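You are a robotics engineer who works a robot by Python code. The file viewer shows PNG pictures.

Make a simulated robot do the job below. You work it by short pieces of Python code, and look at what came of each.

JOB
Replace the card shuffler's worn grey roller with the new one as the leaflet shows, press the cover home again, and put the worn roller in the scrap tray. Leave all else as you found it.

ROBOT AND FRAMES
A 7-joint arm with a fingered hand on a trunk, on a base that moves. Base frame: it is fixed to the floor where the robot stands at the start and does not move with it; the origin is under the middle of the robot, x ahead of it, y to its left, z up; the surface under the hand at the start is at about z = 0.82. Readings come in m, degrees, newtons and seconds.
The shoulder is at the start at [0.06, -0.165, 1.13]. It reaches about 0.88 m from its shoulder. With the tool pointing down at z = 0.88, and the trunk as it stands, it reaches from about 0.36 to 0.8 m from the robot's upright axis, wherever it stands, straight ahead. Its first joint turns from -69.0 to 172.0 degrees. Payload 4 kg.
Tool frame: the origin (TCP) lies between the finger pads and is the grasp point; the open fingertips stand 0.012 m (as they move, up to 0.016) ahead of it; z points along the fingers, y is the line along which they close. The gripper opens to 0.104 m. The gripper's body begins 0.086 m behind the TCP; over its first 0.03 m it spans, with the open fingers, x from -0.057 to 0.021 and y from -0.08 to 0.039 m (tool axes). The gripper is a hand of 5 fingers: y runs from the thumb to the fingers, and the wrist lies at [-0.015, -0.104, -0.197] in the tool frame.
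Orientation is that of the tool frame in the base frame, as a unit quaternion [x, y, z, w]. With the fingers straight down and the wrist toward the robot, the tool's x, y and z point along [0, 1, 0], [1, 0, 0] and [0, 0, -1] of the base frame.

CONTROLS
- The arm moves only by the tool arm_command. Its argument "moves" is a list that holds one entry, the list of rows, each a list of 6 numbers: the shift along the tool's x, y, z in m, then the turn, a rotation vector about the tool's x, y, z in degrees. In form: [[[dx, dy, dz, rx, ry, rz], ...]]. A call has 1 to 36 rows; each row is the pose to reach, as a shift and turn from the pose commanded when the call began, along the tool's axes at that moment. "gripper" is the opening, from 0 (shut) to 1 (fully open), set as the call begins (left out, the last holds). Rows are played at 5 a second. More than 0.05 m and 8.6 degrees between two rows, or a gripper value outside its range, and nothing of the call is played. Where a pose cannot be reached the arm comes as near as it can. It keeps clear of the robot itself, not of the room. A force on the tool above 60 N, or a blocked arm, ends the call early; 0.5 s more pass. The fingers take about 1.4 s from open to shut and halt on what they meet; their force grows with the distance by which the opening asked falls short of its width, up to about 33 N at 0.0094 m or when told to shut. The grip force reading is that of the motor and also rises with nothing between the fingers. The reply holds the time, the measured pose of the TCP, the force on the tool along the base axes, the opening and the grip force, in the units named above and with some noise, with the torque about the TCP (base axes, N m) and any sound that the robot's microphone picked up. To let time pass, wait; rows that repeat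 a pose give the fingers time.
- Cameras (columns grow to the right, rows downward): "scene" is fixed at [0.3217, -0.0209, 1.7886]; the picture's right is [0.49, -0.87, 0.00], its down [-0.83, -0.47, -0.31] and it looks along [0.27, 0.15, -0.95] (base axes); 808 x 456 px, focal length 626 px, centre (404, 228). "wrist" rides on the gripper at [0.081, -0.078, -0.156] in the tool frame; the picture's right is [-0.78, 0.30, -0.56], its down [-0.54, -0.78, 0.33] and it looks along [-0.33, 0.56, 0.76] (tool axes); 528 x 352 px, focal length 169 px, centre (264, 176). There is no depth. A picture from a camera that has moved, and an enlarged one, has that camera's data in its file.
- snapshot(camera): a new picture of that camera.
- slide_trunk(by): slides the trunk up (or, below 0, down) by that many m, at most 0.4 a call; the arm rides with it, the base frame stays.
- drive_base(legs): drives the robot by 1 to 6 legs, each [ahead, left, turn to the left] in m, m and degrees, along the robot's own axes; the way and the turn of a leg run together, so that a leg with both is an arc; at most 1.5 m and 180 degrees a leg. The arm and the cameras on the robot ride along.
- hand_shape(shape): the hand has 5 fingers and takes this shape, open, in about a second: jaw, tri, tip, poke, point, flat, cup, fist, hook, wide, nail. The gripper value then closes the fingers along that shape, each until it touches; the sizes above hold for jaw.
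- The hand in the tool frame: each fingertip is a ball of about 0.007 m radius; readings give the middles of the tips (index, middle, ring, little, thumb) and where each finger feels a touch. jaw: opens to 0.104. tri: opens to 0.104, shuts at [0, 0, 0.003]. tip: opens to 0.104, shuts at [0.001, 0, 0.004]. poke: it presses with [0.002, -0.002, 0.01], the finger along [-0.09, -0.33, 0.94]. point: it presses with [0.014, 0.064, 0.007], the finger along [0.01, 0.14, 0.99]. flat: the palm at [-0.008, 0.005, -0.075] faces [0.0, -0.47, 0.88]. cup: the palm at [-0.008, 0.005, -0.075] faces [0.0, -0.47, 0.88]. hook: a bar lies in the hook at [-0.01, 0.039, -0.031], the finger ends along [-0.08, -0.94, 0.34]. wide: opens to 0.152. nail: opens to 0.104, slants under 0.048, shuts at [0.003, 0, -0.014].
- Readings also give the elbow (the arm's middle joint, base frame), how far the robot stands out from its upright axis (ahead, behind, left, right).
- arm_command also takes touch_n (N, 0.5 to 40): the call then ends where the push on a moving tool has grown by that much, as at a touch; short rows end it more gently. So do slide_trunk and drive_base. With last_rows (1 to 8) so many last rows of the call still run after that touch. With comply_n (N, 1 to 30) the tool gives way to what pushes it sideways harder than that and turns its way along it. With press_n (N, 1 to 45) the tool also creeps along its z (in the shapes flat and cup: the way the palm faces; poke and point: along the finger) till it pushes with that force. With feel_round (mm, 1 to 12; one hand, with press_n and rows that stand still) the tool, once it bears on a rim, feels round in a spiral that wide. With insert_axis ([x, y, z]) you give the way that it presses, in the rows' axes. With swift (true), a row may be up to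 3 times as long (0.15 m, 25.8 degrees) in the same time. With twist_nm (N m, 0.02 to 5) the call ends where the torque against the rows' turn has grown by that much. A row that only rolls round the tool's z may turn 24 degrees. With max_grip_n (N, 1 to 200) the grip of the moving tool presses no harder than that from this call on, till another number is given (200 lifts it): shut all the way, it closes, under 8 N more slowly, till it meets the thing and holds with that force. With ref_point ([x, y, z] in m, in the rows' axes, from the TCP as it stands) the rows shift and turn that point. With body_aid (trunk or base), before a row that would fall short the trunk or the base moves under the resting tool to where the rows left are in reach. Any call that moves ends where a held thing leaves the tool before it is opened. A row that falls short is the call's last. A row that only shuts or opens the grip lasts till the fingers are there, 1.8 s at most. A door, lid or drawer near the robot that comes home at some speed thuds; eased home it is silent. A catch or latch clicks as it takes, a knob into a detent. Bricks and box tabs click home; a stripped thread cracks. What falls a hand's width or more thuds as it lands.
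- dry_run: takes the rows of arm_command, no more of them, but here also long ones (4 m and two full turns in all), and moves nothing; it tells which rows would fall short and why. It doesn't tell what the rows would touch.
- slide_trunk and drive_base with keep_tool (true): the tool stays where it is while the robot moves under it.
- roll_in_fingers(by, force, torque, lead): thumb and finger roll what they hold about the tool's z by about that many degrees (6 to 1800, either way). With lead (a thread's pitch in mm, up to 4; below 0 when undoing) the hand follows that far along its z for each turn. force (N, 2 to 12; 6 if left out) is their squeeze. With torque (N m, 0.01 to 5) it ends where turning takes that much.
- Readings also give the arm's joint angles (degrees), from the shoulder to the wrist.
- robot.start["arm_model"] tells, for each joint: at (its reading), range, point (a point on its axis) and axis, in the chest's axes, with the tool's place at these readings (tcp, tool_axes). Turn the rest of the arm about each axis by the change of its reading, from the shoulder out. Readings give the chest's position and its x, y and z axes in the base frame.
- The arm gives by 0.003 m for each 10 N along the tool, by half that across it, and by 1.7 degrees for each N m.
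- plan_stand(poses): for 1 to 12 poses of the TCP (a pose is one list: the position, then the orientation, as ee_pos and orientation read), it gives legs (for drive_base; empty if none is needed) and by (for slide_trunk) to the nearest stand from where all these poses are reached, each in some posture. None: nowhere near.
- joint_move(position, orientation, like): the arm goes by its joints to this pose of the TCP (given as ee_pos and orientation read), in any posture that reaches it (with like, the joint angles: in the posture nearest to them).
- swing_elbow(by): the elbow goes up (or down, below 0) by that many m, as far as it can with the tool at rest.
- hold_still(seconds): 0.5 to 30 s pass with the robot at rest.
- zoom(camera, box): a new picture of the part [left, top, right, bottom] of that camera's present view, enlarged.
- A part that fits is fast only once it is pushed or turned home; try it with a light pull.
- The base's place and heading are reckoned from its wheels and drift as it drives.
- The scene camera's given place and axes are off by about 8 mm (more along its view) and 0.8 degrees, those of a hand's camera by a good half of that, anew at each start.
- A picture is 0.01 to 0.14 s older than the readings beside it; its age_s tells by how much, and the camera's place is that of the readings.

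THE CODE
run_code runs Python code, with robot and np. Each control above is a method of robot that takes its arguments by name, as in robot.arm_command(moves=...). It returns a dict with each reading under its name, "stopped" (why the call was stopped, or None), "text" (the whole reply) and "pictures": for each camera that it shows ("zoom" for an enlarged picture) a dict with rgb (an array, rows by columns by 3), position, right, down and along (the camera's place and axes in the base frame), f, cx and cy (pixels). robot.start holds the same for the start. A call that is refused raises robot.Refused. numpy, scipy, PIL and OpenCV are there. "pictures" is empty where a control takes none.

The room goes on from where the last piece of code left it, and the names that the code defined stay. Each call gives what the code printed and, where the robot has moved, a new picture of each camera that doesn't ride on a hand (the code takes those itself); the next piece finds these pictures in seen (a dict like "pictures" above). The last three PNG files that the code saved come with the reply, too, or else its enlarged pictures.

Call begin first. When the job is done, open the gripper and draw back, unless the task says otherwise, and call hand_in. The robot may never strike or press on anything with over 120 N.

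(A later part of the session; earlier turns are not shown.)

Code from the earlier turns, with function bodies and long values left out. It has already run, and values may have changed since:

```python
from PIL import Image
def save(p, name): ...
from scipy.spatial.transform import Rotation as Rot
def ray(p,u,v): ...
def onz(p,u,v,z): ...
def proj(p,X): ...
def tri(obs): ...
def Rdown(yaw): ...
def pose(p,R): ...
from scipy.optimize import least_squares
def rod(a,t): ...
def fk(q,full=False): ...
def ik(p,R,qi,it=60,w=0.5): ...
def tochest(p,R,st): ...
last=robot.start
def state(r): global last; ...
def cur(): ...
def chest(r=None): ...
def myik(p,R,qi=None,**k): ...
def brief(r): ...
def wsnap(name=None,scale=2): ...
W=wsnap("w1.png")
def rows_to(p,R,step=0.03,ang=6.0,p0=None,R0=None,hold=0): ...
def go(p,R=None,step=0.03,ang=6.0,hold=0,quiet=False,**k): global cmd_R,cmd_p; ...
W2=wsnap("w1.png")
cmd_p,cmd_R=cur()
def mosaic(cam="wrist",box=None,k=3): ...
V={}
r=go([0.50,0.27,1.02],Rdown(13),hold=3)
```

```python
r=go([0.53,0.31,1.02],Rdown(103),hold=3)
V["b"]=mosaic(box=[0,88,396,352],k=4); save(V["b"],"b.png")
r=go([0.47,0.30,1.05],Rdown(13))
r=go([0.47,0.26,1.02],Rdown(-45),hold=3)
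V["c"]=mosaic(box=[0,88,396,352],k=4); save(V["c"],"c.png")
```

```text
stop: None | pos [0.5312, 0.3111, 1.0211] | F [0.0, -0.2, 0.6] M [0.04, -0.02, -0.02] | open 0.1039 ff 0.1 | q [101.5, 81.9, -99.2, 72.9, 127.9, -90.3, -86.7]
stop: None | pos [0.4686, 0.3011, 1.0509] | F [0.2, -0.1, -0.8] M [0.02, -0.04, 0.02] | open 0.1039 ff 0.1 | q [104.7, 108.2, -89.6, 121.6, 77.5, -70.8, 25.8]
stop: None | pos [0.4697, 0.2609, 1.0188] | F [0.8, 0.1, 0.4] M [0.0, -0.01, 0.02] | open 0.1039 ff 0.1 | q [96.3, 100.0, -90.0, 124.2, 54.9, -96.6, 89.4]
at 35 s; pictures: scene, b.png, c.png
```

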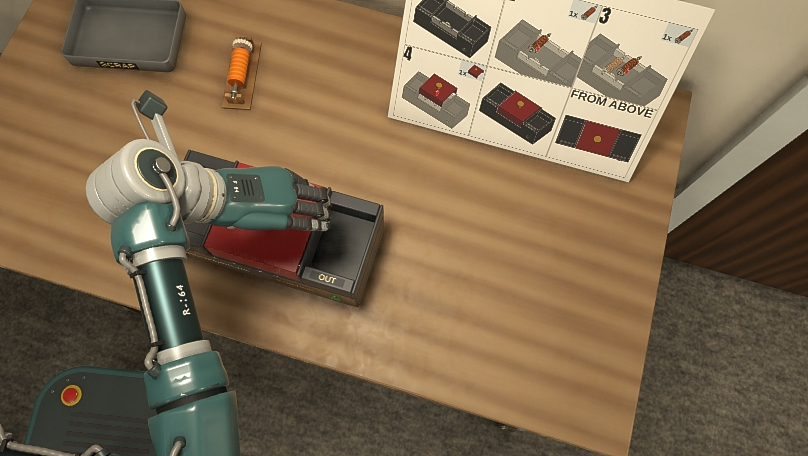

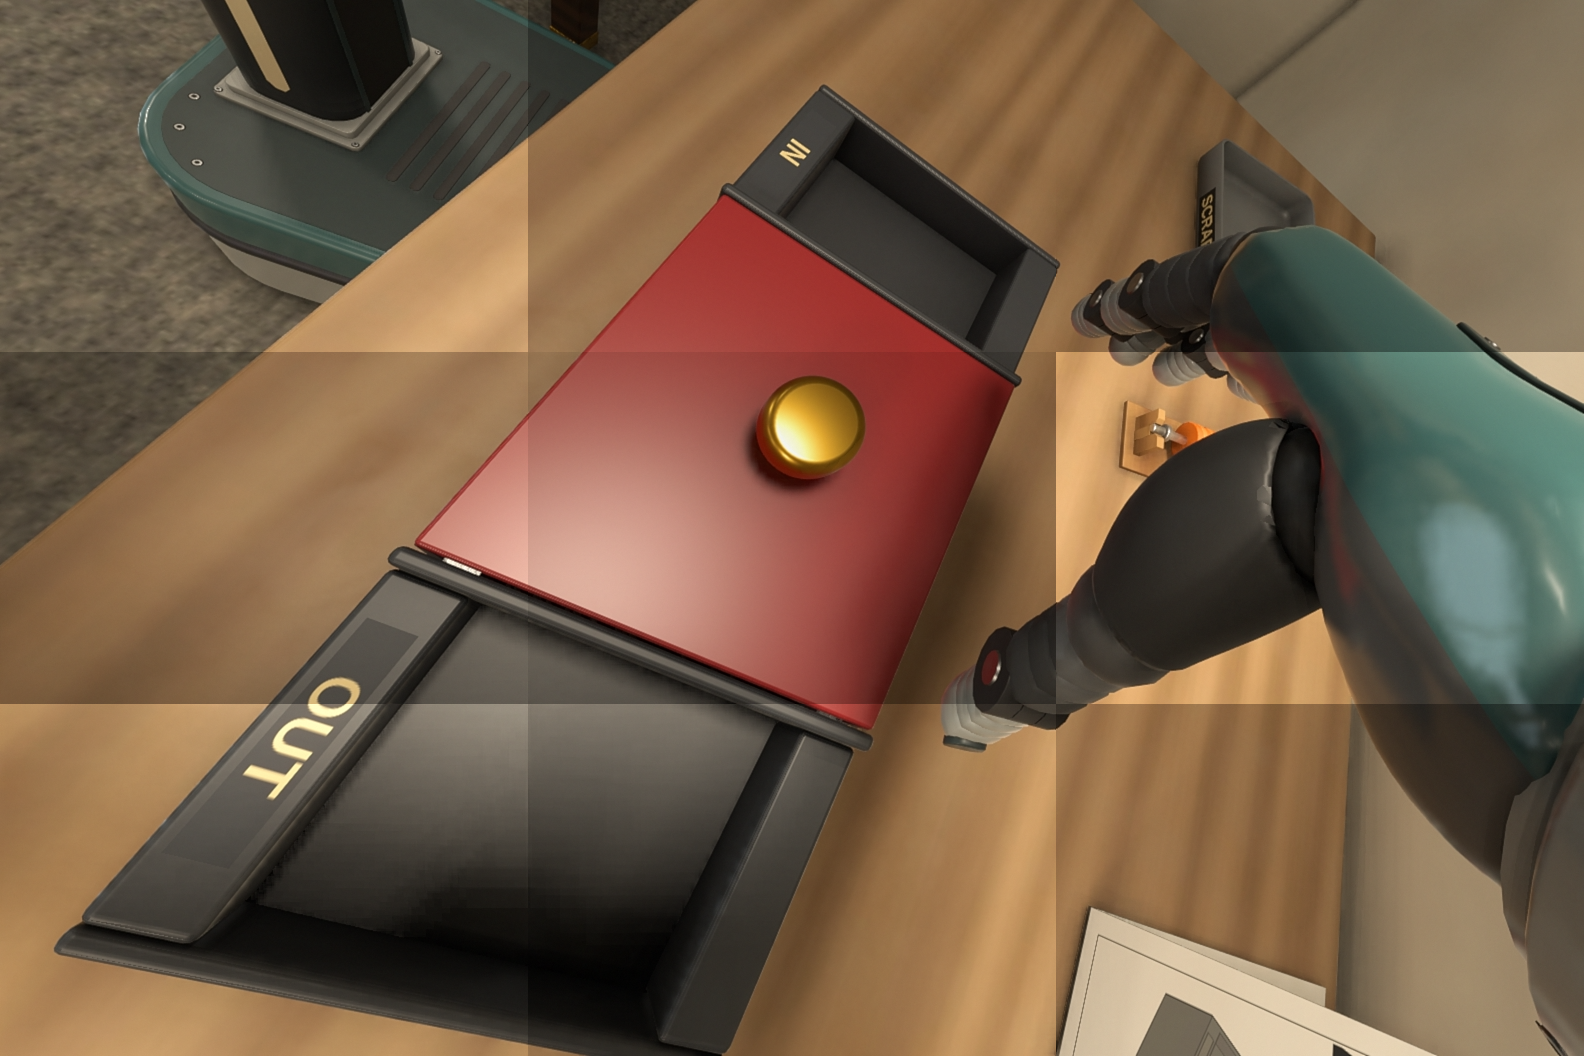

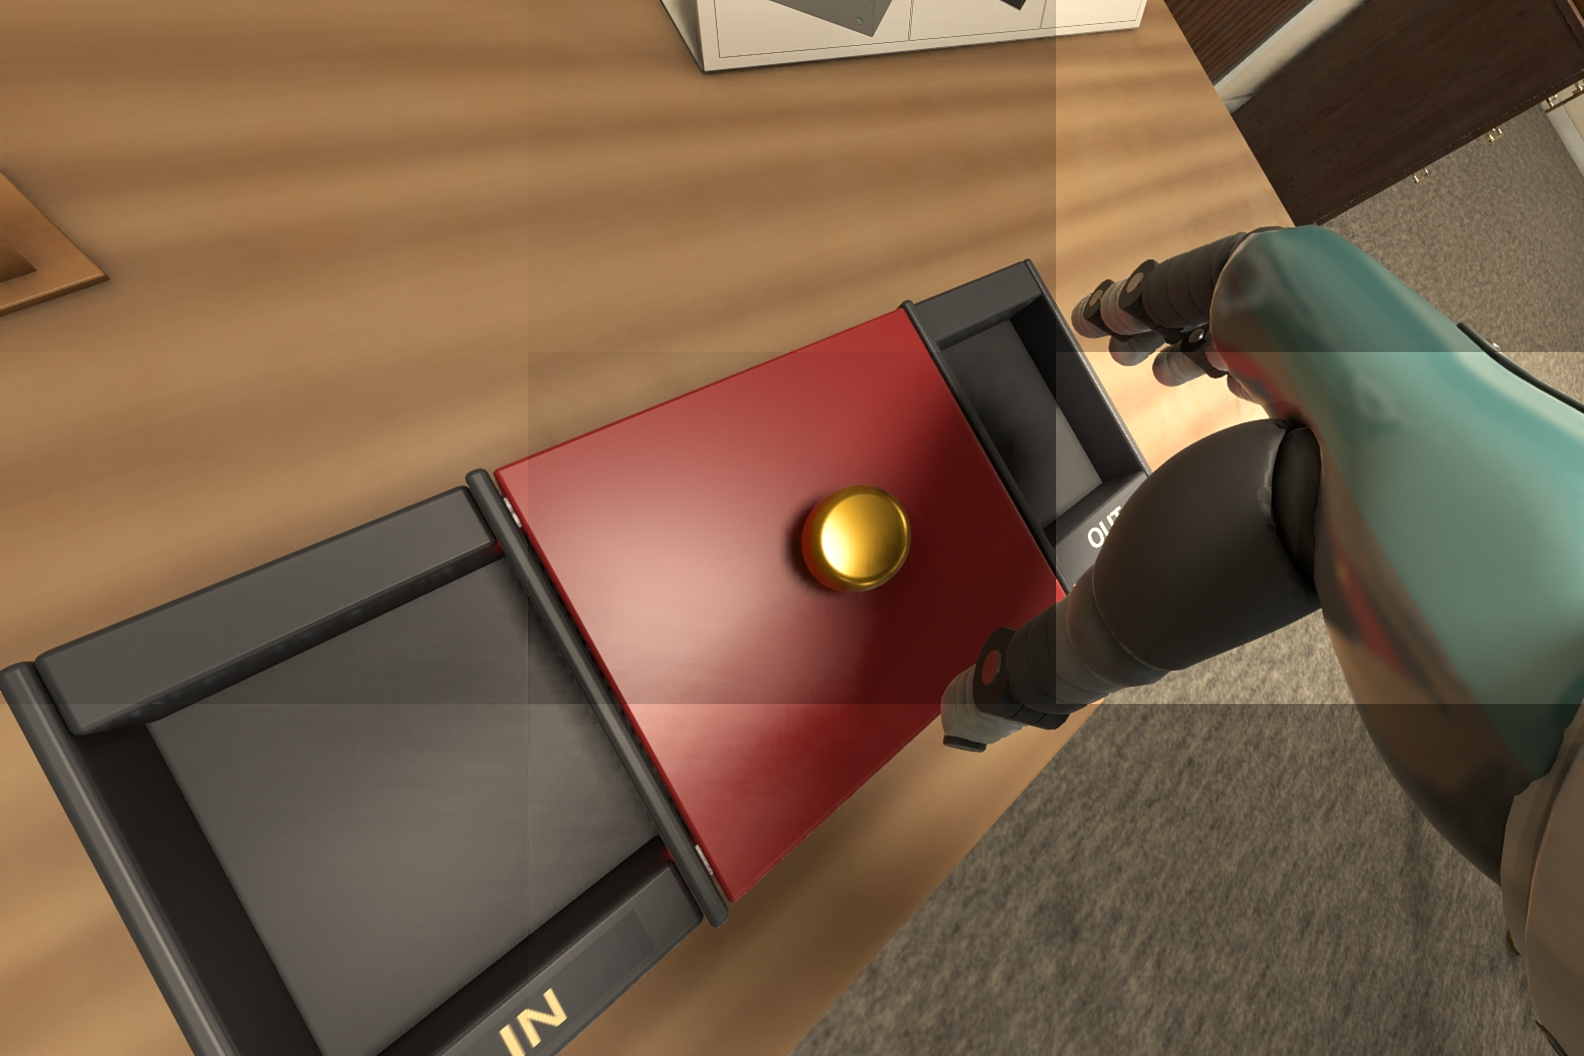

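```python
OBS={
"FL":[("a",461,651),("b",724,196),("c",733,902)],
"FR":[("a",921,822),("b",415,544)],
"BL":[("a",755,270),("b",1015,385),("c",494,471)],
"BR":[("a",1054,461),("b",870,728),("c",903,308)],
"knob":[("a",862,515),("b",815,420),("c",864,536)],
"stR":[("a",743,117),("b",1119,467),("c",108,278)],
"stL":[("a",650,71),("b",1124,402)],
"leaf":[("b",1090,908),("c",704,72)],
}
for k,o in OBS.items():
    X,e=tri([(V[n],u,v) for n,u,v in o]); print(k,X,np.round(e,1).tolist())
CAL=np.zeros(6)
def corr(p,cal=None):
    cal=CAL if cal is None else cal
    R=p["R"]; dR=R@Rot.from_rotvec(cal[3:]).as_matrix()@R.T
    q=dict(p); q["position"]=np.array(p["position"])+R@cal[:3]
    for k in ("right","down","along"): q[k]=dR@np.array(p[k])
    return q
def bundle(OBS):
    keys=list(OBS); X0=[tri([(V[n],u,v) for n,u,v in OBS[k]])[0] for k in keys]
    def f(x):
        cal=x[:6]; C={n:corr(V[n],cal) for n in {n for k in keys for n,_,_ in OBS[k]}}; out=[]
        for i,k in enumerate(keys):
            for n,u,v in OBS[k]: out+=list((proj(C[n],x[6+3*i:9+3*i])-[u,v])/1.5)
        out+=list(cal[:3]/0.004)+list(cal[3:]/0.008)
        return np.array(out)
    s=least_squares(f,np.r_[np.zeros(6),np.ravel(X0)],loss="soft_l1")
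    cov=np.linalg.inv(s.jac.T@s.jac)
    print("cal",s.x[:6],"sd",np.sqrt(np.diag(cov))[:6],"rms px",1.5*np.sqrt(np.mean(s.fun[:-6]**2)))
    return s.x[:6],{k:s.x[6+3*i:9+3*i] for i,k in enumerate(keys)}
CAL,PTS=bundle(OBS)
for k in PTS: print(k,PTS[k])
c=corr(V["a"])
for t in last["fingertips"]: print(proj(V["a"],V["a"]["tcp"]+V["a"]["R"]@t),proj(c,c["tcp"]+c["R"]@t))
print(np.mean([PTS[k] for k in ("FL","FR","BL","BR")],0))
for a,b in (("FL","BL"),("FR","BR"),("FR","FL"),("BR","BL")):
    d=PTS[b]-PTS[a]; print(a,b,np.linalg.norm(d),np.degrees(np.arctan2(d[1],d[0])))
```

```text
FL [0.3955 0.3506 0.9389] [[-4.2, -1.4], [-2.0, -1.9], [2.0, -6.6]]
FR [0.4257 0.2177 0.9394] [[0.2, -2.7], [-3.6, -0.6]]
BL [0.5252 0.38   0.9394] [[-2.2, -1.3], [-1.8, -1.1], [2.6, -4.5]]
BR [0.5538 0.2463 0.9406] [[-2.9, -2.8], [-2.1, 0.8], [2.9, -1.0]]
knob [0.4746 0.2989 0.9682] [[-3.1, 1.0], [-0.4, -1.3], [1.3, -4.1]]
stR [0.6456 0.4713 0.8259] [[-1.7, 1.1], [0.4, -0.6], [1.8, -3.2]]
stL [0.6248 0.514  0.8271] [[-0.3, 1.0], [0.7, -0.0]]
leaf [0.7493 0.2585 0.8267] [[0.4, 0.3], [-0.0, 0.5]]
cal [-0.0015  0.006   0.0003  0.0015 -0.0027  0.0033] sd [0.0012 0.0016 0.004  0.0045 0.0028 0.0083] rms px 0.9642861365768506
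FL [0.4024 0.3478 0.9548]
FR [0.4297 0.224  0.9543]
BL [0.5231 0.3748 0.9555]
BR [0.5495 0.2505 0.9565]
knob [0.4759 0.2994 0.9821]
stR [0.6347 0.4586 0.8506]
stL [0.6169 0.5004 0.8493]
leaf [0.731  0.2607 0.8513]
[1088.0944  316.7912] [1078.4202  325.4141]
[1127.0246  343.4967] [1118.2945  352.2343]
[1173.1768  364.5865] [1165.3177  373.5268]
[1245.4808  377.9657] [1238.5528  387.6986]
[975.3948 704.5646] [959.733  727.5109]
[0.4762 0.2993 0.9553]
FL BL 0.12366877032278996 12.586323577389795
FR BR 0.1227044669007798 12.454525162025732
FR FL 0.12680456318073965 102.43247438529477
BR BL 0.12709686592816635 101.98953492436382
at 35 s; pictures: none, as the robot has not moved
```

```python
r=go([0.50,0.24,1.17],Rdown(0),hold=3)
V["d"]=mosaic(box=[0,88,396,352],k=4); save(V["d"],"d.png")
Rt=Rot.from_rotvec(np.radians(-20)*np.array([-np.sin(np.radians(13)),np.cos(np.radians(13)),0])).as_matrix()@Rdown(13)
print(Rt)
print(robot.dry_run(moves=[rows_to([0.46,0.16,1.0],Rt)])["text"])
r=go([0.46,0.16,1.0],Rt,hold=3)
V["e"]=mosaic(box=[0,44,396,308],k=4); save(V["e"],"e.png")
```

```text
stop: None | pos [0.5, 0.2418, 1.1689] | F [-0.3, 0.4, 0.1] M [-0.02, 0.0, -0.02] | open 0.1039 ff 0.1 | q [105.7, 98.3, -70.1, 105.3, 78.5, -92.5, 26.9]
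[[-0.225   0.9156  0.3333]
 [ 0.9744  0.2114  0.0769]
 [ 0.      0.342  -0.9397]]
every row is in reach
fingertips at the last pose, as now bent (base frame): [[0.512, 0.179, 1.017], [0.517, 0.162, 1.016], [0.52, 0.146, 1.02], [0.515, 0.129, 1.037], [0.406, 0.148, 0.977]]
stop: None | pos [0.4577, 0.1602, 1.0003] | F [0.7, -0.4, 0.5] M [-0.04, 0.02, 0.01] | open 0.1039 ff 0.0 | q [115.7, 133.1, -103.2, 112.7, 85.6, -45.5, -11.3]
at 40 s; pictures: scene, d.png, e.png
```

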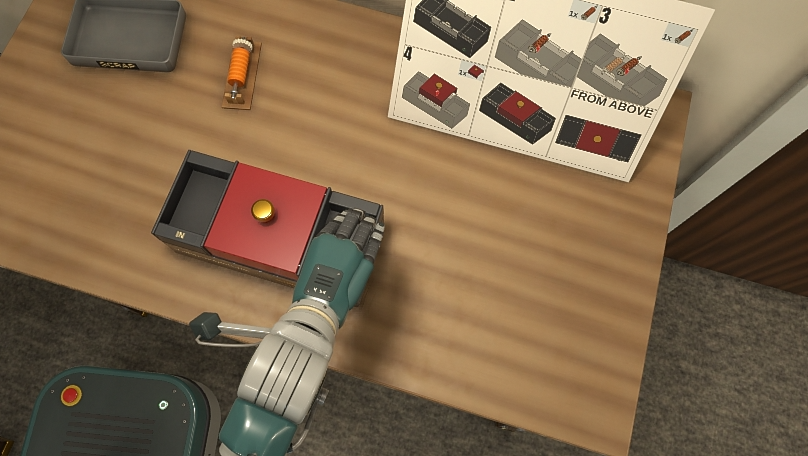

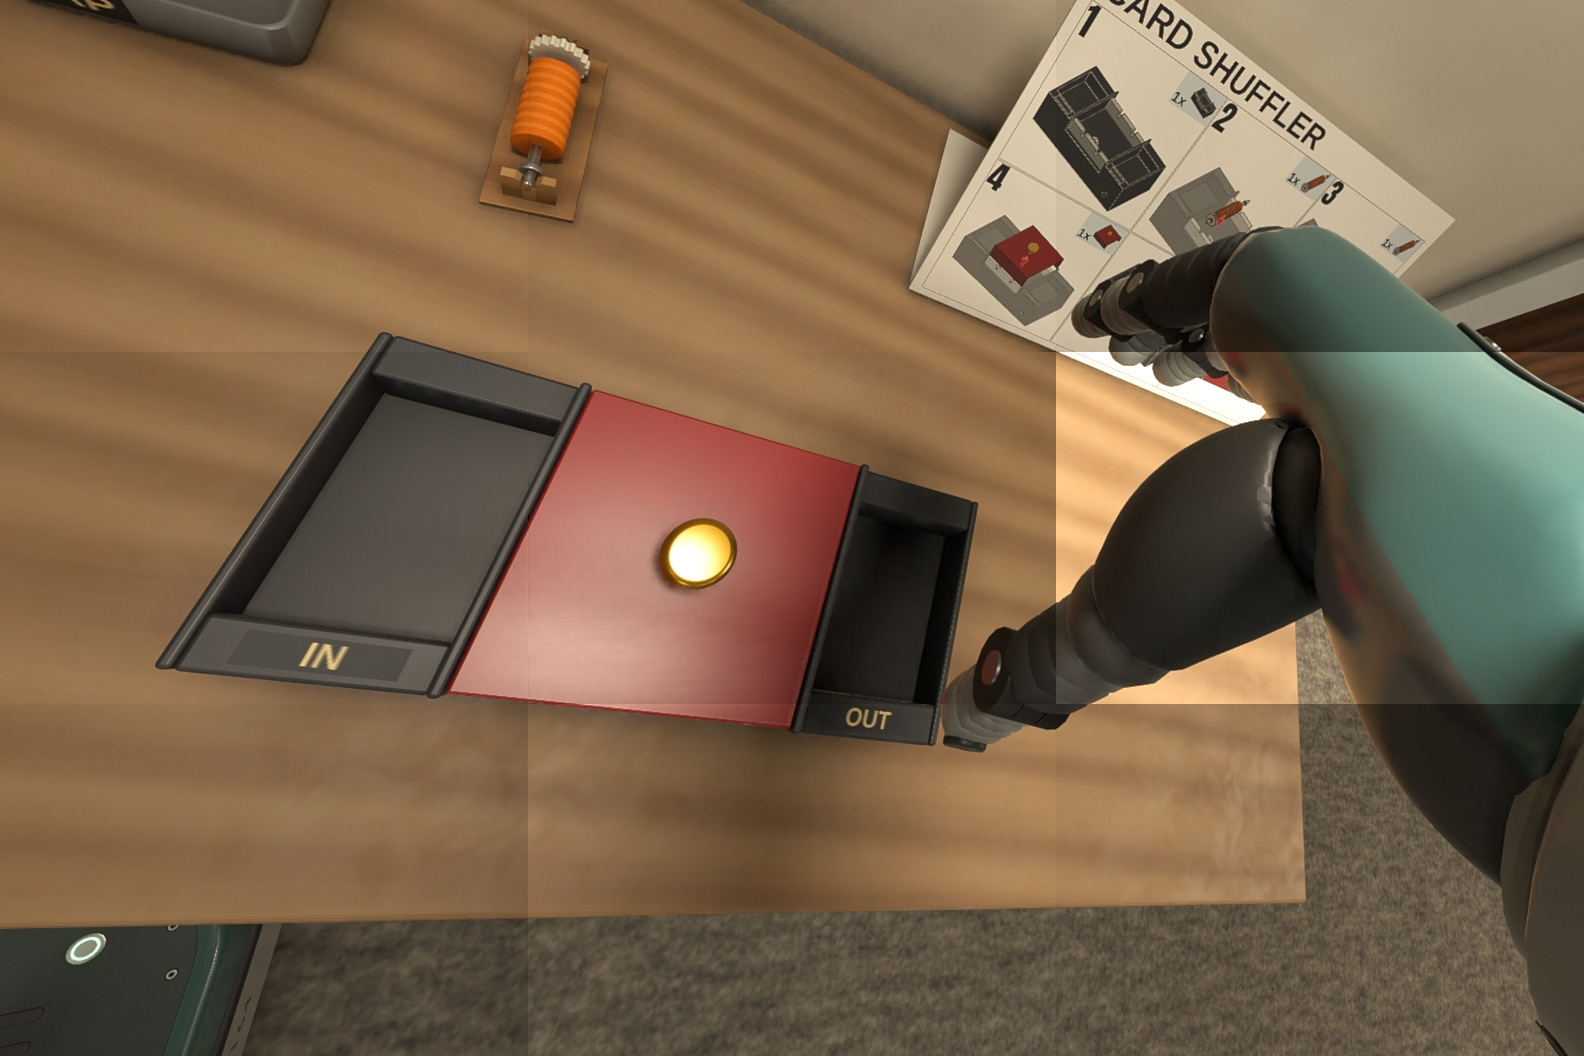

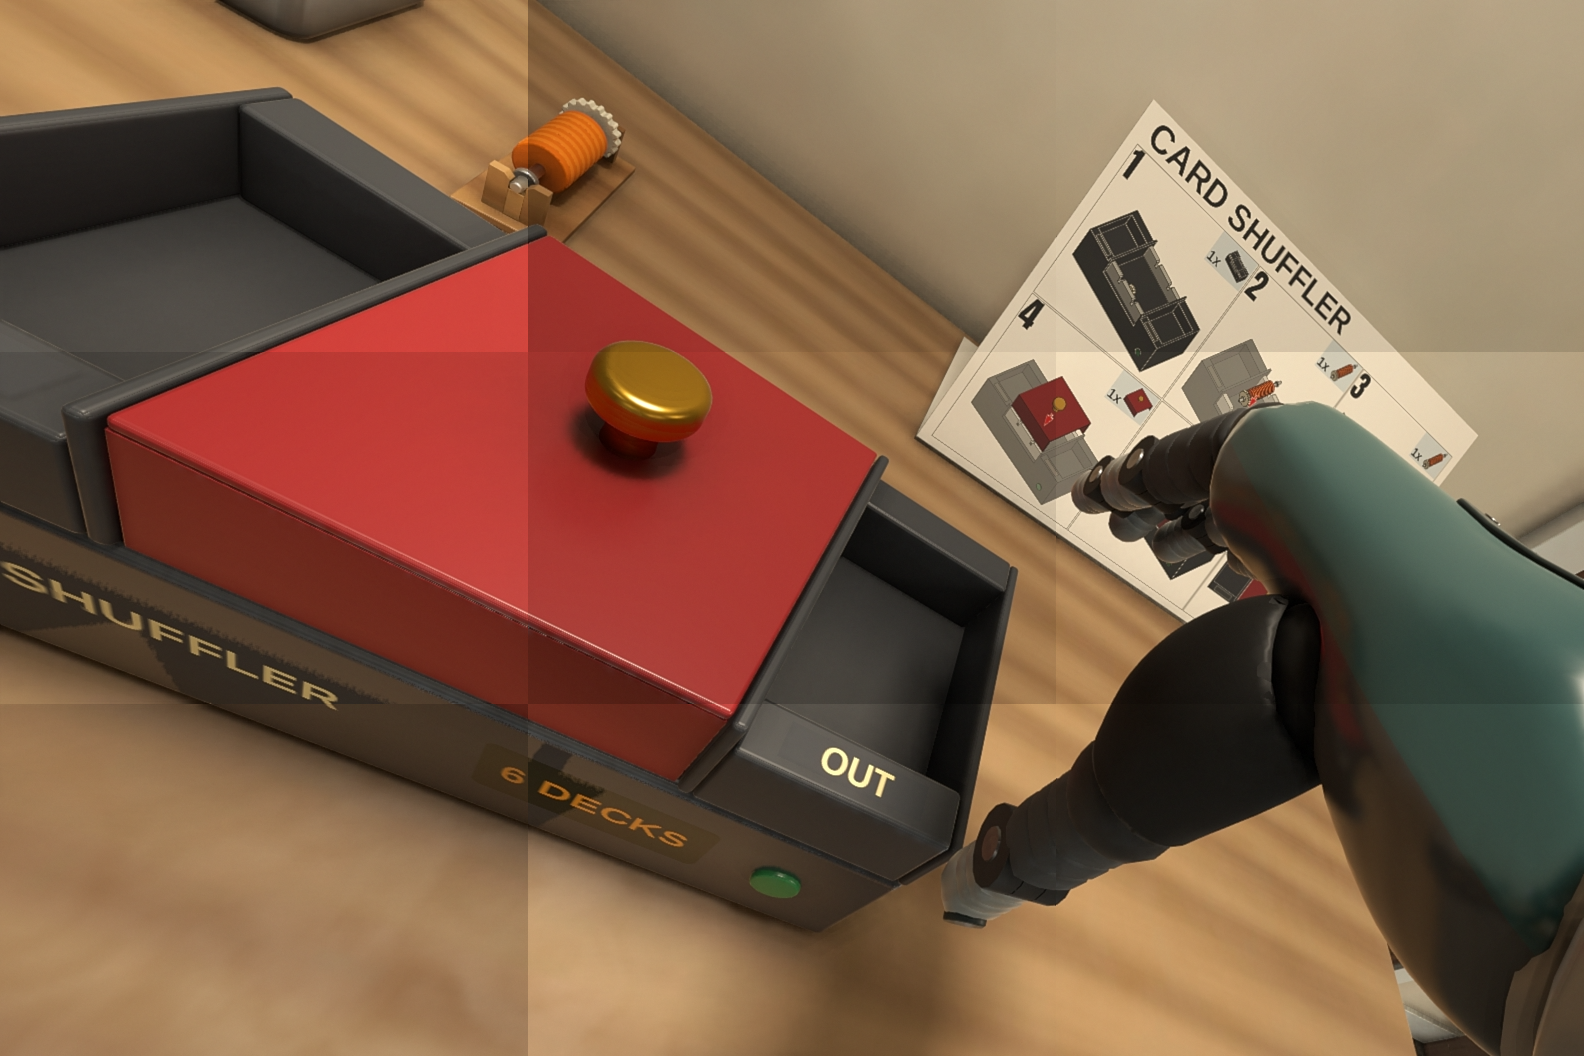

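```python
for k,o in dict(FL=[("d",446,692),("e",108,416)],FR=[("d",790,728),("e",730,712)],BL=[("d",594,390),("e",550,236)],BR=[("d",861,466),("e",876,456)],knob=[("d",700,552),("e",650,377)],stR=[("d",573,220)],stL=[("d",479,202)],leaf=[("d",909,289),("e",917,437)]).items(): OBS[k]+=o
CAL,PTS=bundle(OBS)
for k in PTS: print(k,PTS[k], [np.round(proj(corr(V[n]),PTS[k])-[u,v],1).tolist() for n,u,v in OBS[k]])
c=corr(V["a"])
for t in last["fingertips"]: print(proj(V["a"],V["a"]["tcp"]+V["a"]["R"]@t),proj(c,c["tcp"]+c["R"]@t))
print(np.mean([PTS[k] for k in ("FL","FR","BL","BR")],0))
for a,b in (("FL","BL"),("FR","BR"),("FR","FL"),("BR","BL")):
    d=PTS[b]-PTS[a]; print(a,b,np.linalg.norm(d),np.degrees(np.arctan2(d[1],d[0])))
ce=corr(V["e"])
for dz in (0,-0.03,-0.035,-0.04,-0.045): print(dz,proj(ce,PTS["FL"]+[0,0,dz]),proj(ce,PTS["FR"]+[0,0,dz]))
d=np.linalg.norm(PTS["knob"]-ce["position"]); print("knob dia",128/675*((PTS["knob"]-ce["position"])@ce["along"]))
```

```text
cal [ 0.001   0.0025 -0.0004  0.0065  0.0019  0.0086] sd [0.0009 0.0006 0.0028 0.0018 0.0019 0.007 ] rms px 1.44378993692185
FL [0.3961 0.352  0.9396] [[-3.4, -0.2], [1.5, -1.3], [1.5, -2.3], [1.2, -1.4], [-0.4, 0.6]]
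FR [0.4246 0.2189 0.9396] [[-0.6, 0.2], [-0.4, -0.0], [-1.6, -1.4], [1.0, -0.0]]
BL [0.5262 0.3802 0.9389] [[-1.2, -0.3], [0.7, 0.7], [2.3, -1.2], [-0.4, -0.5], [-2.1, -0.0]]
BR [0.5544 0.2463 0.9381] [[-3.7, -2.5], [-0.1, 3.4], [0.6, 0.9], [-2.2, 1.4], [0.8, -1.1]]
knob [0.4748 0.2998 0.9682] [[-3.3, 2.2], [2.8, 0.8], [0.1, -0.3], [-1.7, 0.8], [2.4, -0.2]]
stR [0.6496 0.4727 0.8209] [[-1.7, 0.5], [2.3, 0.4], [0.3, -0.8], [-0.7, 0.9]]
stL [0.6283 0.5161 0.8223] [[-1.3, 0.7], [2.5, 0.1], [0.7, 0.1]]
leaf [0.7506 0.2565 0.8238] [[1.1, 0.2], [0.4, 0.9], [-1.2, -0.7], [0.2, 0.5]]
[1088.0944  316.7912] [1088.9974  318.2166]
[1127.0246  343.4967] [1128.2221  344.5761]
[1173.1768  364.5865] [1174.6458  365.3971]
[1245.4808  377.9657] [1247.2978  378.8251]
[975.3948 704.5646] [978.1199 709.941 ]
[0.4753 0.2994 0.9391]
FL BL 0.13301747970243746 12.215112829934494
FR BR 0.13272796314773713 11.911473400934005
FR FL 0.1360753258161005 102.04765658229634
BR BL 0.13678227409879523 101.92363355452574
0 [107.5791 416.6078] [730.9603 711.9875]
-0.03 [124.1605 504.0641] [693.8546 756.1074]
-0.035 [126.5964 516.9118] [688.2409 762.7823]
-0.04 [128.9511 529.3315] [682.7733 769.2835]
-0.045 [131.2287 541.3441] [677.4461 775.6177]
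knob dia 0.03729945694848516
at 40 s; pictures: none, as the robot has not moved
```

```python
r=go([0.475,0.2996,1.04],Rdown(12))
r=state(robot.hand_shape(shape="tri")); print(r["text"])
for g in (0.55,0.42,0.3):
    r=go(cmd_p,gripper=g,hold=3,quiet=True); print(g,r["opening"],r["fingertips"])
V["t"]=mosaic(box=[132,44,396,308],k=4); save(V["t"],"t.png")
```

```text
stop: None | pos [0.4736, 0.3, 1.0391] | F [0.8, -0.6, -1.0] M [-0.04, -0.01, -0.04] | open 0.1039 ff 0.1 | q [109.9, 108.0, -96.0, 120.8, 75.2, -70.6, 26.4]
clock: 42.2
ee_pos: [0.4737, 0.3003, 1.0391]
orientation: [0.629, 0.778, 0.003, 0.0]
wrist_force: [0.0, 0.5, -0.3]
moment: [-0.02, 0.01, -0.02]
opening: 0.102
finger_force: 0.1
shape: tri
fingertips: [[0.0079, 0.0581, 0.0031], [-0.0089, 0.0591, 0.0042], [-0.0253, -0.0066, -0.0518], [-0.0355, -0.0094, -0.057], [0.0006, -0.0592, 0.0016]]
joint angles: [109.9, 108.0, -96.1, 120.9, 75.2, -70.5, 26.4]
elbow: [0.115, 0.0957, 1.1602]
trunk travel left (down, up): [-0.684, 0.226]
robot x, y, heading: [-0.0688, 0.5544, 24.3]
stands out: [0.467, 0.24, 0.24, 0.558]
chest position: [-0.068, 0.5485, 1.1903]
chest axes: [[0.911, 0.4123, -0.0006], [-0.4123, 0.911, 0.004], [0.0022, -0.0034, 1.0]]
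0.55 0.056 [[0.0091, 0.0357, 0.0039], [-0.0095, 0.0357, 0.0038], [-0.025, -0.0069, -0.0548], [-0.0356, -0.0077, -0.0621], [0.0001, -0.036, 0.0024]]
0.42 0.0432 [[0.0088, 0.029, 0.0035], [-0.0098, 0.0291, 0.0042], [-0.025, -0.0069, -0.0548], [-0.0368, -0.008, -0.0617], [-0.0004, -0.0302, 0.0036]]
0.3 0.0302 [[0.0094, 0.0218, 0.0036], [-0.0089, 0.0231, 0.0043], [-0.025, -0.0069, -0.0548], [-0.0368, -0.008, -0.0617], [0.0006, -0.0231, 0.0027]]
at 47 s; pictures: scene, t.png
```

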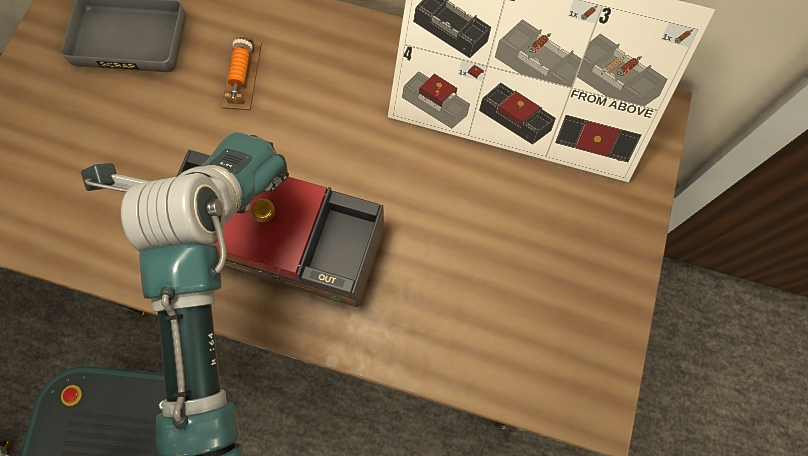

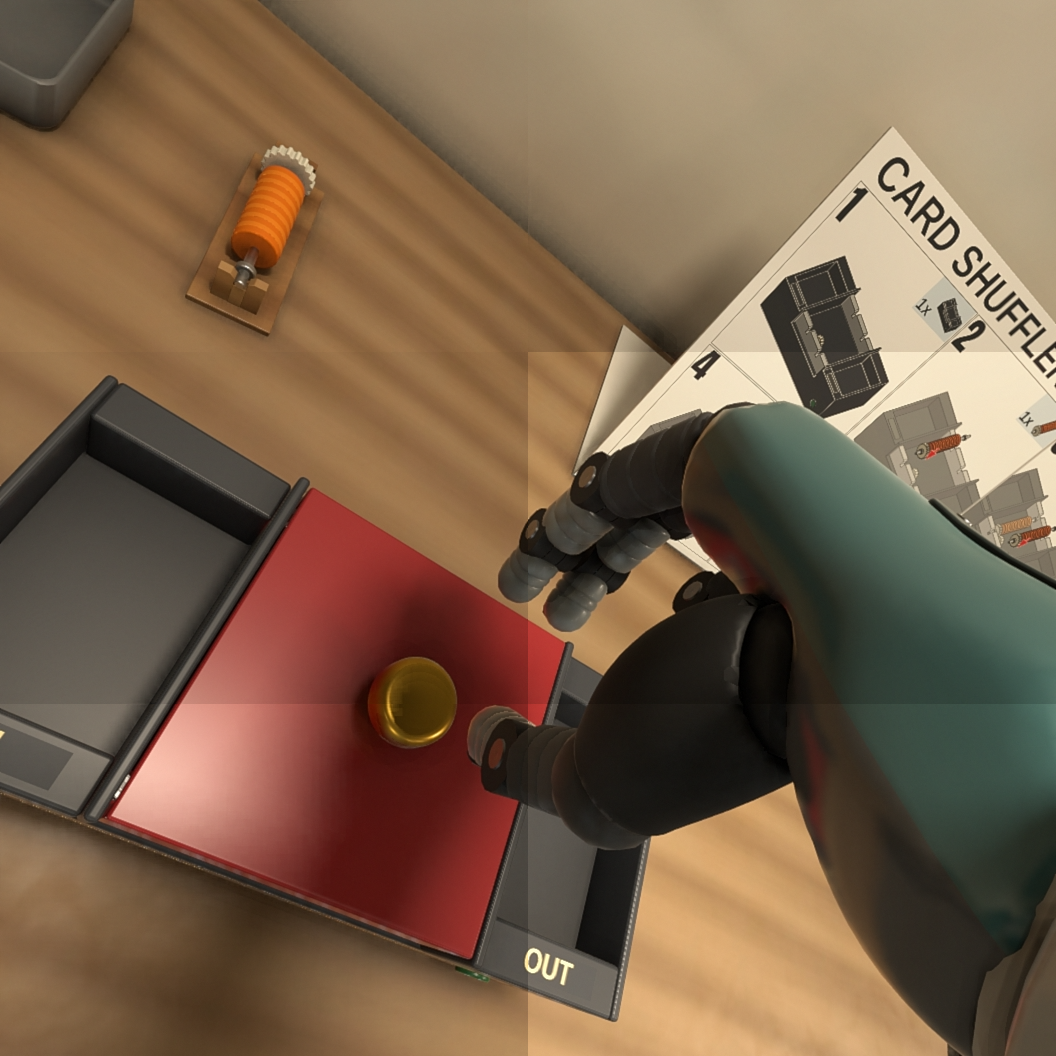

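```python
import cv2
def overlay(p,curves,box,name,scale=4):
    x0,y0,x1,y1=box
    im=cv2.resize(np.ascontiguousarray(p["rgb"][y0:y1,x0:x1]),None,fx=scale,fy=scale,interpolation=cv2.INTER_CUBIC)
    for pts,col in curves:
        uv=np.array([(proj(p,X)-[x0,y0])*scale for X in pts])
        if len(uv)==1: cv2.drawMarker(im,tuple(map(int,uv[0])),col,cv2.MARKER_CROSS,14,1)
        else: cv2.polylines(im,[np.round(uv).astype(np.int32)],False,col,1,cv2.LINE_AA)
    Image.fromarray(im).save(name)
def circ(c,r,n=(0,0,1)):
    n=np.array(n,float); a=np.cross(n,[0.1,0.2,0.9] if abs(n[2])<0.5 else [1,0,0]); a/=np.linalg.norm(a); b=np.cross(n,a)
    return [np.array(c)+r*(np.cos(t)*a+np.sin(t)*b) for t in np.linspace(0,2*np.pi,60)]
K=np.array([0.475,0.2996,0])
overlay(ce,[(circ(K+[0,0,.966],.016),(0,255,0)),(circ(K+[0,0,.957],.016),(0,255,255)),(circ(K+[0,0,.939],.008),(255,255,255))],(550,310,750,490),"o.png")
```

```text
at 47 s; pictures: o.png
```

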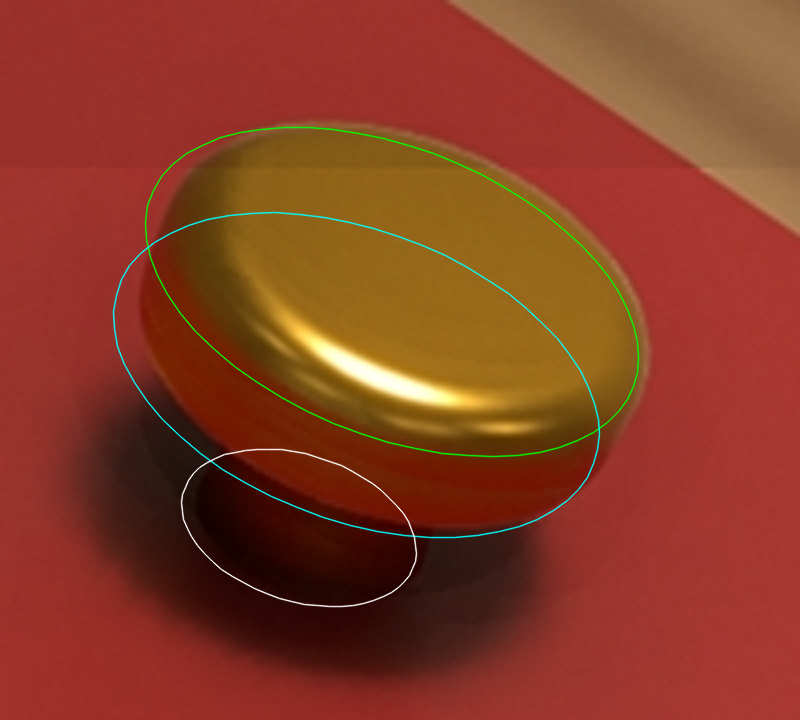

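```python
def yawof(R): return np.degrees(np.arctan2(R[1,1],R[0,1]))
def show(r):
    p,R=cur(); print("stop:",r["stopped"],"| pos",p,"yaw %.2f"%yawof(R),"z",R[:,2],"| F",r["wrist_force"],"M",r["moment"],"| open",r["opening"],"ff",r["finger_force"],"| q",np.round(r["joint angles"]).astype(int).tolist())
    for k in r:
        if k not in robot.start and k not in ("joints allow a turn about the tool's z of",): print("    ",k,":",r[k])
def goto(p,R=None,step=0.03,ang=6.0,hold=1,fix=0,quiet=False,**k):
    p0,R0=cur(); R=R0 if R is None else R
    rows=rows_to(p,R,step,ang,p0=p0,R0=R0,hold=hold); assert len(rows)<=36,len(rows)
    r=state(robot.arm_command(moves=[rows],**k))
    for i in range(fix):
        if r["stopped"]: break
        p0,R0=cur()
        if np.linalg.norm(p0-p)<0.0004 and Rot.from_matrix(R0.T@R).magnitude()<0.003: break
        r=state(robot.arm_command(moves=[rows_to(p,R,p0=p0,R0=R0,hold=2)]))
    if not quiet: show(r)
    return r
def rel(d,step=0.01,hold=1,dyaw=0,quiet=False,**k):
    p0,R0=cur()
    return goto(p0+np.array(d),Rot.from_euler('z',dyaw,degrees=True).as_matrix()@R0,step=step,hold=hold,quiet=quiet,**k)
def grip(g,n=3,**k):
    r=state(robot.arm_command(moves=[[[0.]*6]*n],gripper=g,**k)); show(r); print("   tips",r["fingertips"]); return r
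Rk=Rdown(12); 
KN=np.array([0.4751,0.2995,0.9645])-0.0009*Rk[:,1]
r=goto(KN+[0,0,0.03],Rk,gripper=0.55,fix=2)
r=goto(KN,Rk,step=0.008,touch_n=4,fix=1)
V["t"]=mosaic(box=[176,132,352,308],k=6); save(V["t"],"t.png")
```

```text
stop: None | pos [0.4745 0.2997 0.9963] yaw 11.93 z [ 0.  0. -1.] | F [-0.2, 0.1, 1.0] M [0.03, 0.01, -0.02] | open 0.0556 ff 0.0 | q [108, 109, -102, 122, 71, -64, 28]
     mean force : [-0.26, -0.3, 0.0]
stop: None | pos [0.4734 0.3001 0.9647] yaw 11.93 z [-0.0016  0.0013 -1.    ] | F [-0.2, -0.6, 0.1] M [0.0, 0.0, 0.0] | open 0.0557 ff 0.1 | q [105, 109, -106, 121, 67, -58, 30]
     mean force : [-0.08, -0.1, -0.18]
tile mismatch 0 2 0.0 0.5
tile mismatch 1 2 0.20000000000004547 0.5
at 52 s; pictures: scene, t.png
```

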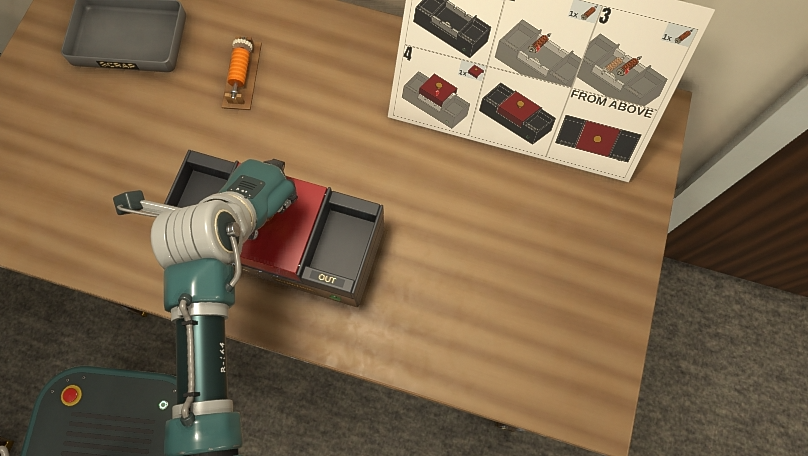

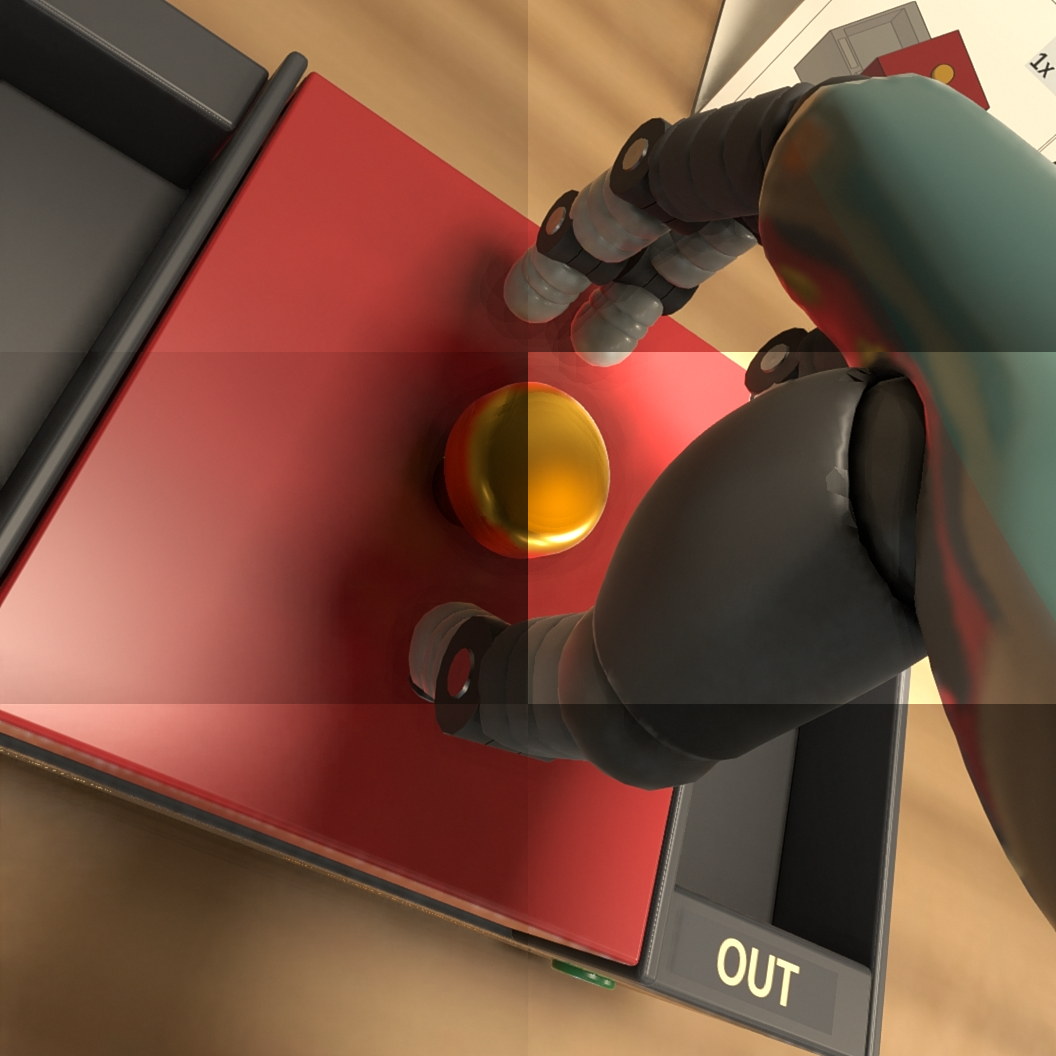

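```python
r=goto(KN,Rk,hold=2)
r=grip(0.0,n=6,max_grip_n=22)
print(r["text"])
V["k0"]=mosaic(box=[132,88,396,352],k=4); save(V["k0"],"t.png")
```

```text
stop: None | pos [0.4747 0.2993 0.9643] yaw 12.34 z [ 0.0034 -0.0053 -1.    ] | F [-0.2, 0.1, 0.8] M [-0.02, 0.02, 0.03] | open 0.0557 ff 0.0 | q [105, 109, -106, 121, 67, -58, 29]
     mean force : [0.22, 0.75, -0.38]
stop: None | pos [0.4744 0.2994 0.9644] yaw 12.18 z [ 0.0019 -0.0041 -1.    ] | F [-1.1, 0.4, 1.6] M [0.01, 0.05, -0.03] | open 0.0206 ff 22.2 | q [105, 109, -106, 121, 67, -58, 29]
     mean force : [0.05, 0.44, 0.17]
     touch : [[0.0084, 0.0119, 0.005], [-0.007, 0.013, 0.0045], None, None, [-0.0001, -0.017, 0.0036]]
   tips [[0.0096, 0.0163, 0.0044], [-0.0093, 0.0164, 0.0039], [-0.0254, -0.0064, -0.065], [-0.0355, -0.0078, -0.0691], [0.0003, -0.0213, 0.0024]]
clock: 55.0
ee_pos: [0.4744, 0.2994, 0.9644]
orientation: [0.628, 0.778, -0.001, 0.002]
wrist_force: [-1.1, 0.4, 1.6]
mean force: [0.05, 0.44, 0.17]
moment: [0.01, 0.05, -0.03]
opening: 0.0206
finger_force: 22.2
shape: tri
fingertips: [[0.0096, 0.0163, 0.0044], [-0.0093, 0.0164, 0.0039], [-0.0254, -0.0064, -0.065], [-0.0355, -0.0078, -0.0691], [0.0003, -0.0213, 0.0024]]
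touch: [[0.0084, 0.0119, 0.005], [-0.007, 0.013, 0.0045], -, -, [-0.0001, -0.017, 0.0036]]
joint angles: [104.7, 109.3, -105.7, 121.2, 67.2, -57.8, 29.3]
elbow: [0.1055, 0.0916, 1.1565]
joints allow a turn about the tool's z of: [140.0, -190.0]
trunk travel left (down, up): [-0.684, 0.226]
robot x, y, heading: [-0.0688, 0.5544, 24.3]
stands out: [0.447, 0.24, 0.24, 0.558]
chest position: [-0.0673, 0.548, 1.1885]
chest axes: [[0.9111, 0.4123, -0.0005], [-0.4123, 0.911, 0.0039], [0.002, -0.0034, 1.0]]
at 55 s; pictures: scene, t.png
```

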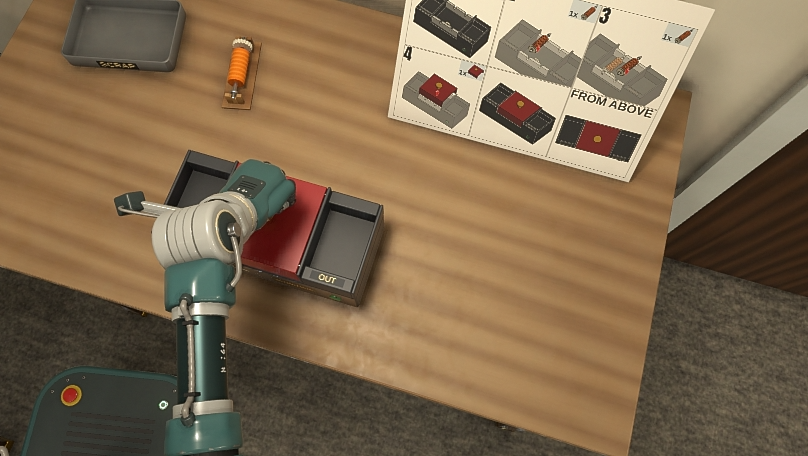

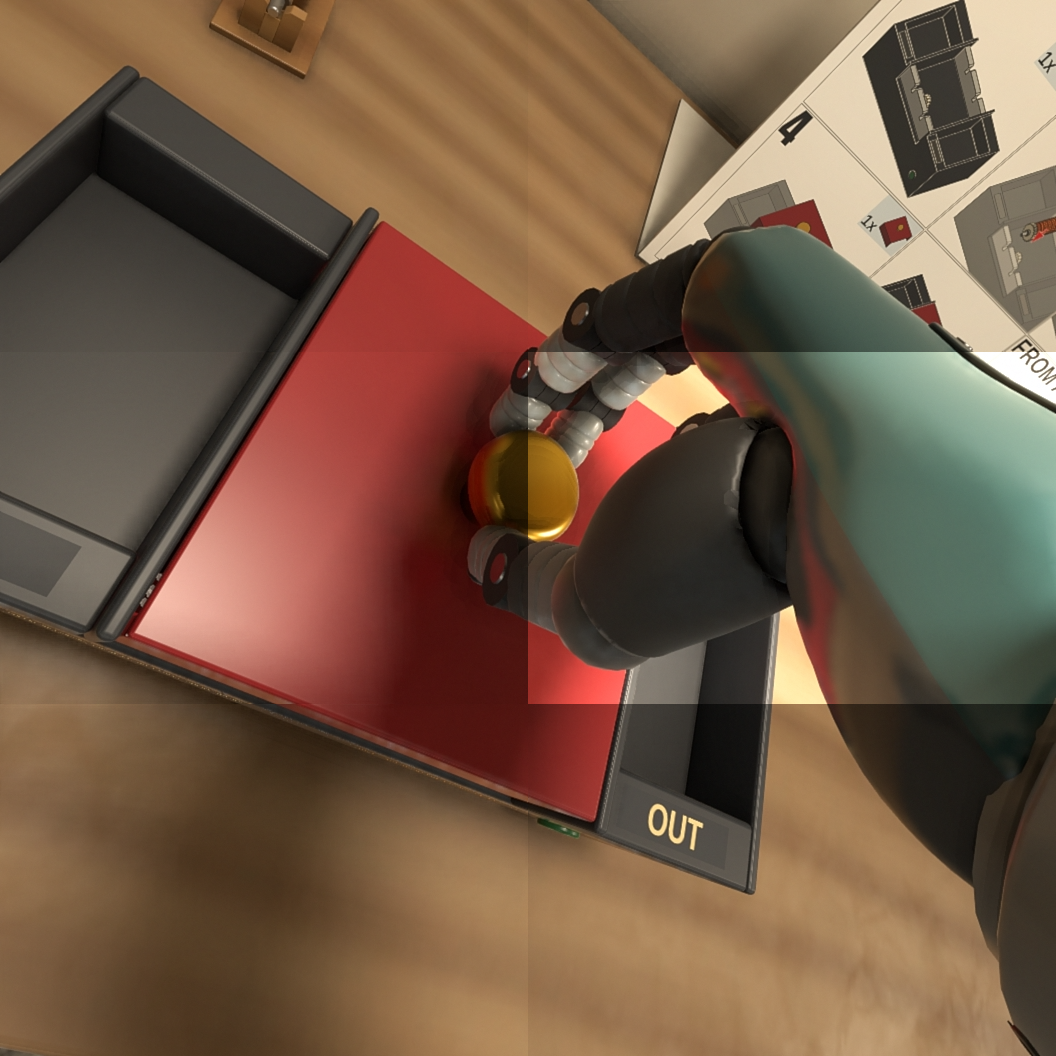

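```python
HOME=cur()
for i in range(6):
    r=state(robot.arm_command(moves=[[[0,0,-0.001,0,0,0],[0,0,-0.002,0,0,0],[0,0,-0.002,0,0,0],[0,0,-0.002,0,0,0]]])); show(r)
    if r["stopped"] or abs(r["wrist_force"][2])>18: break
V["k1"]=mosaic(box=[132,88,396,352],k=4); save(V["k1"],"t.png")
```

```text
stop: None | pos [0.4746 0.2994 0.9647] yaw 12.18 z [ 0.0019 -0.0041 -1.    ] | F [-0.2, 0.0, -3.3] M [-0.01, 0.04, -0.04] | open 0.0198 ff 22.1 | q [105, 109, -106, 121, 67, -58, 29]
     mean force : [-1.4, 0.63, -2.81]
     touch : [[0.0069, 0.012, 0.0046], [-0.0068, 0.013, 0.0043], None, None, [0.0, -0.0176, 0.0034]]
stop: None | pos [0.4753 0.2988 0.9644] yaw 12.34 z [ 0.0022 -0.0069 -1.    ] | F [-1.7, -1.0, -8.2] M [0.04, -0.01, -0.03] | open 0.0191 ff 22.2 | q [105, 109, -105, 121, 67, -58, 30]
     mean force : [-1.37, -0.83, -8.0]
     touch : [[0.0064, 0.0122, 0.0053], [-0.0068, 0.0129, 0.0045], None, None, [0.0003, -0.0168, 0.0038]]
stop: None | pos [0.4753 0.2985 0.9704] yaw 12.34 z [ 0.0019 -0.0041 -1.    ] | F [-0.2, -0.5, -0.7] M [0.04, 0.0, -0.03] | open 0.0191 ff 21.6 | q [105, 109, -105, 121, 68, -59, 29]
     mean force : [0.1, -0.34, -1.87]
     touch : [[0.0077, 0.0117, 0.0051], [-0.0074, 0.0126, 0.0045], None, None, [-0.0009, -0.0172, 0.0037]]
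     heard : pop
stop: None | pos [0.4755 0.2994 0.971 ] yaw 12.34 z [ 0.0022 -0.0069 -1.    ] | F [0.8, 0.4, -1.8] M [-0.02, 0.01, 0.0] | open 0.0191 ff 21.9 | q [105, 109, -104, 121, 68, -59, 29]
     mean force : [0.34, 0.14, -1.55]
     touch : [[0.0082, 0.0128, 0.0045], [-0.007, 0.0135, 0.0034], None, None, [-0.0004, -0.0165, 0.0039]]
stop: None | pos [0.4749 0.2984 0.9728] yaw 12.34 z [ 0.0022 -0.0069 -1.    ] | F [0.4, -0.2, -2.0] M [0.0, -0.04, -0.02] | open 0.0191 ff 21.6 | q [105, 109, -104, 121, 68, -59, 29]
     mean force : [0.15, 0.33, -1.47]
     touch : [[0.0077, 0.0123, 0.0049], [-0.0069, 0.0131, 0.0042], None, None, [-0.0014, -0.017, 0.004]]
stop: None | pos [0.4761 0.299  0.9751] yaw 12.34 z [ 0.0022 -0.0069 -1.    ] | F [0.3, 0.2, -2.4] M [0.01, 0.01, -0.05] | open 0.0188 ff 22.1 | q [105, 109, -104, 121, 68, -60, 29]
     mean force : [0.1, 0.16, -2.13]
     touch : [[0.0082, 0.0121, 0.0052], [-0.0067, 0.0134, 0.0041], None, None, [-0.0008, -0.0164, 0.0041]]
at 61 s; pictures: scene, t.png
```

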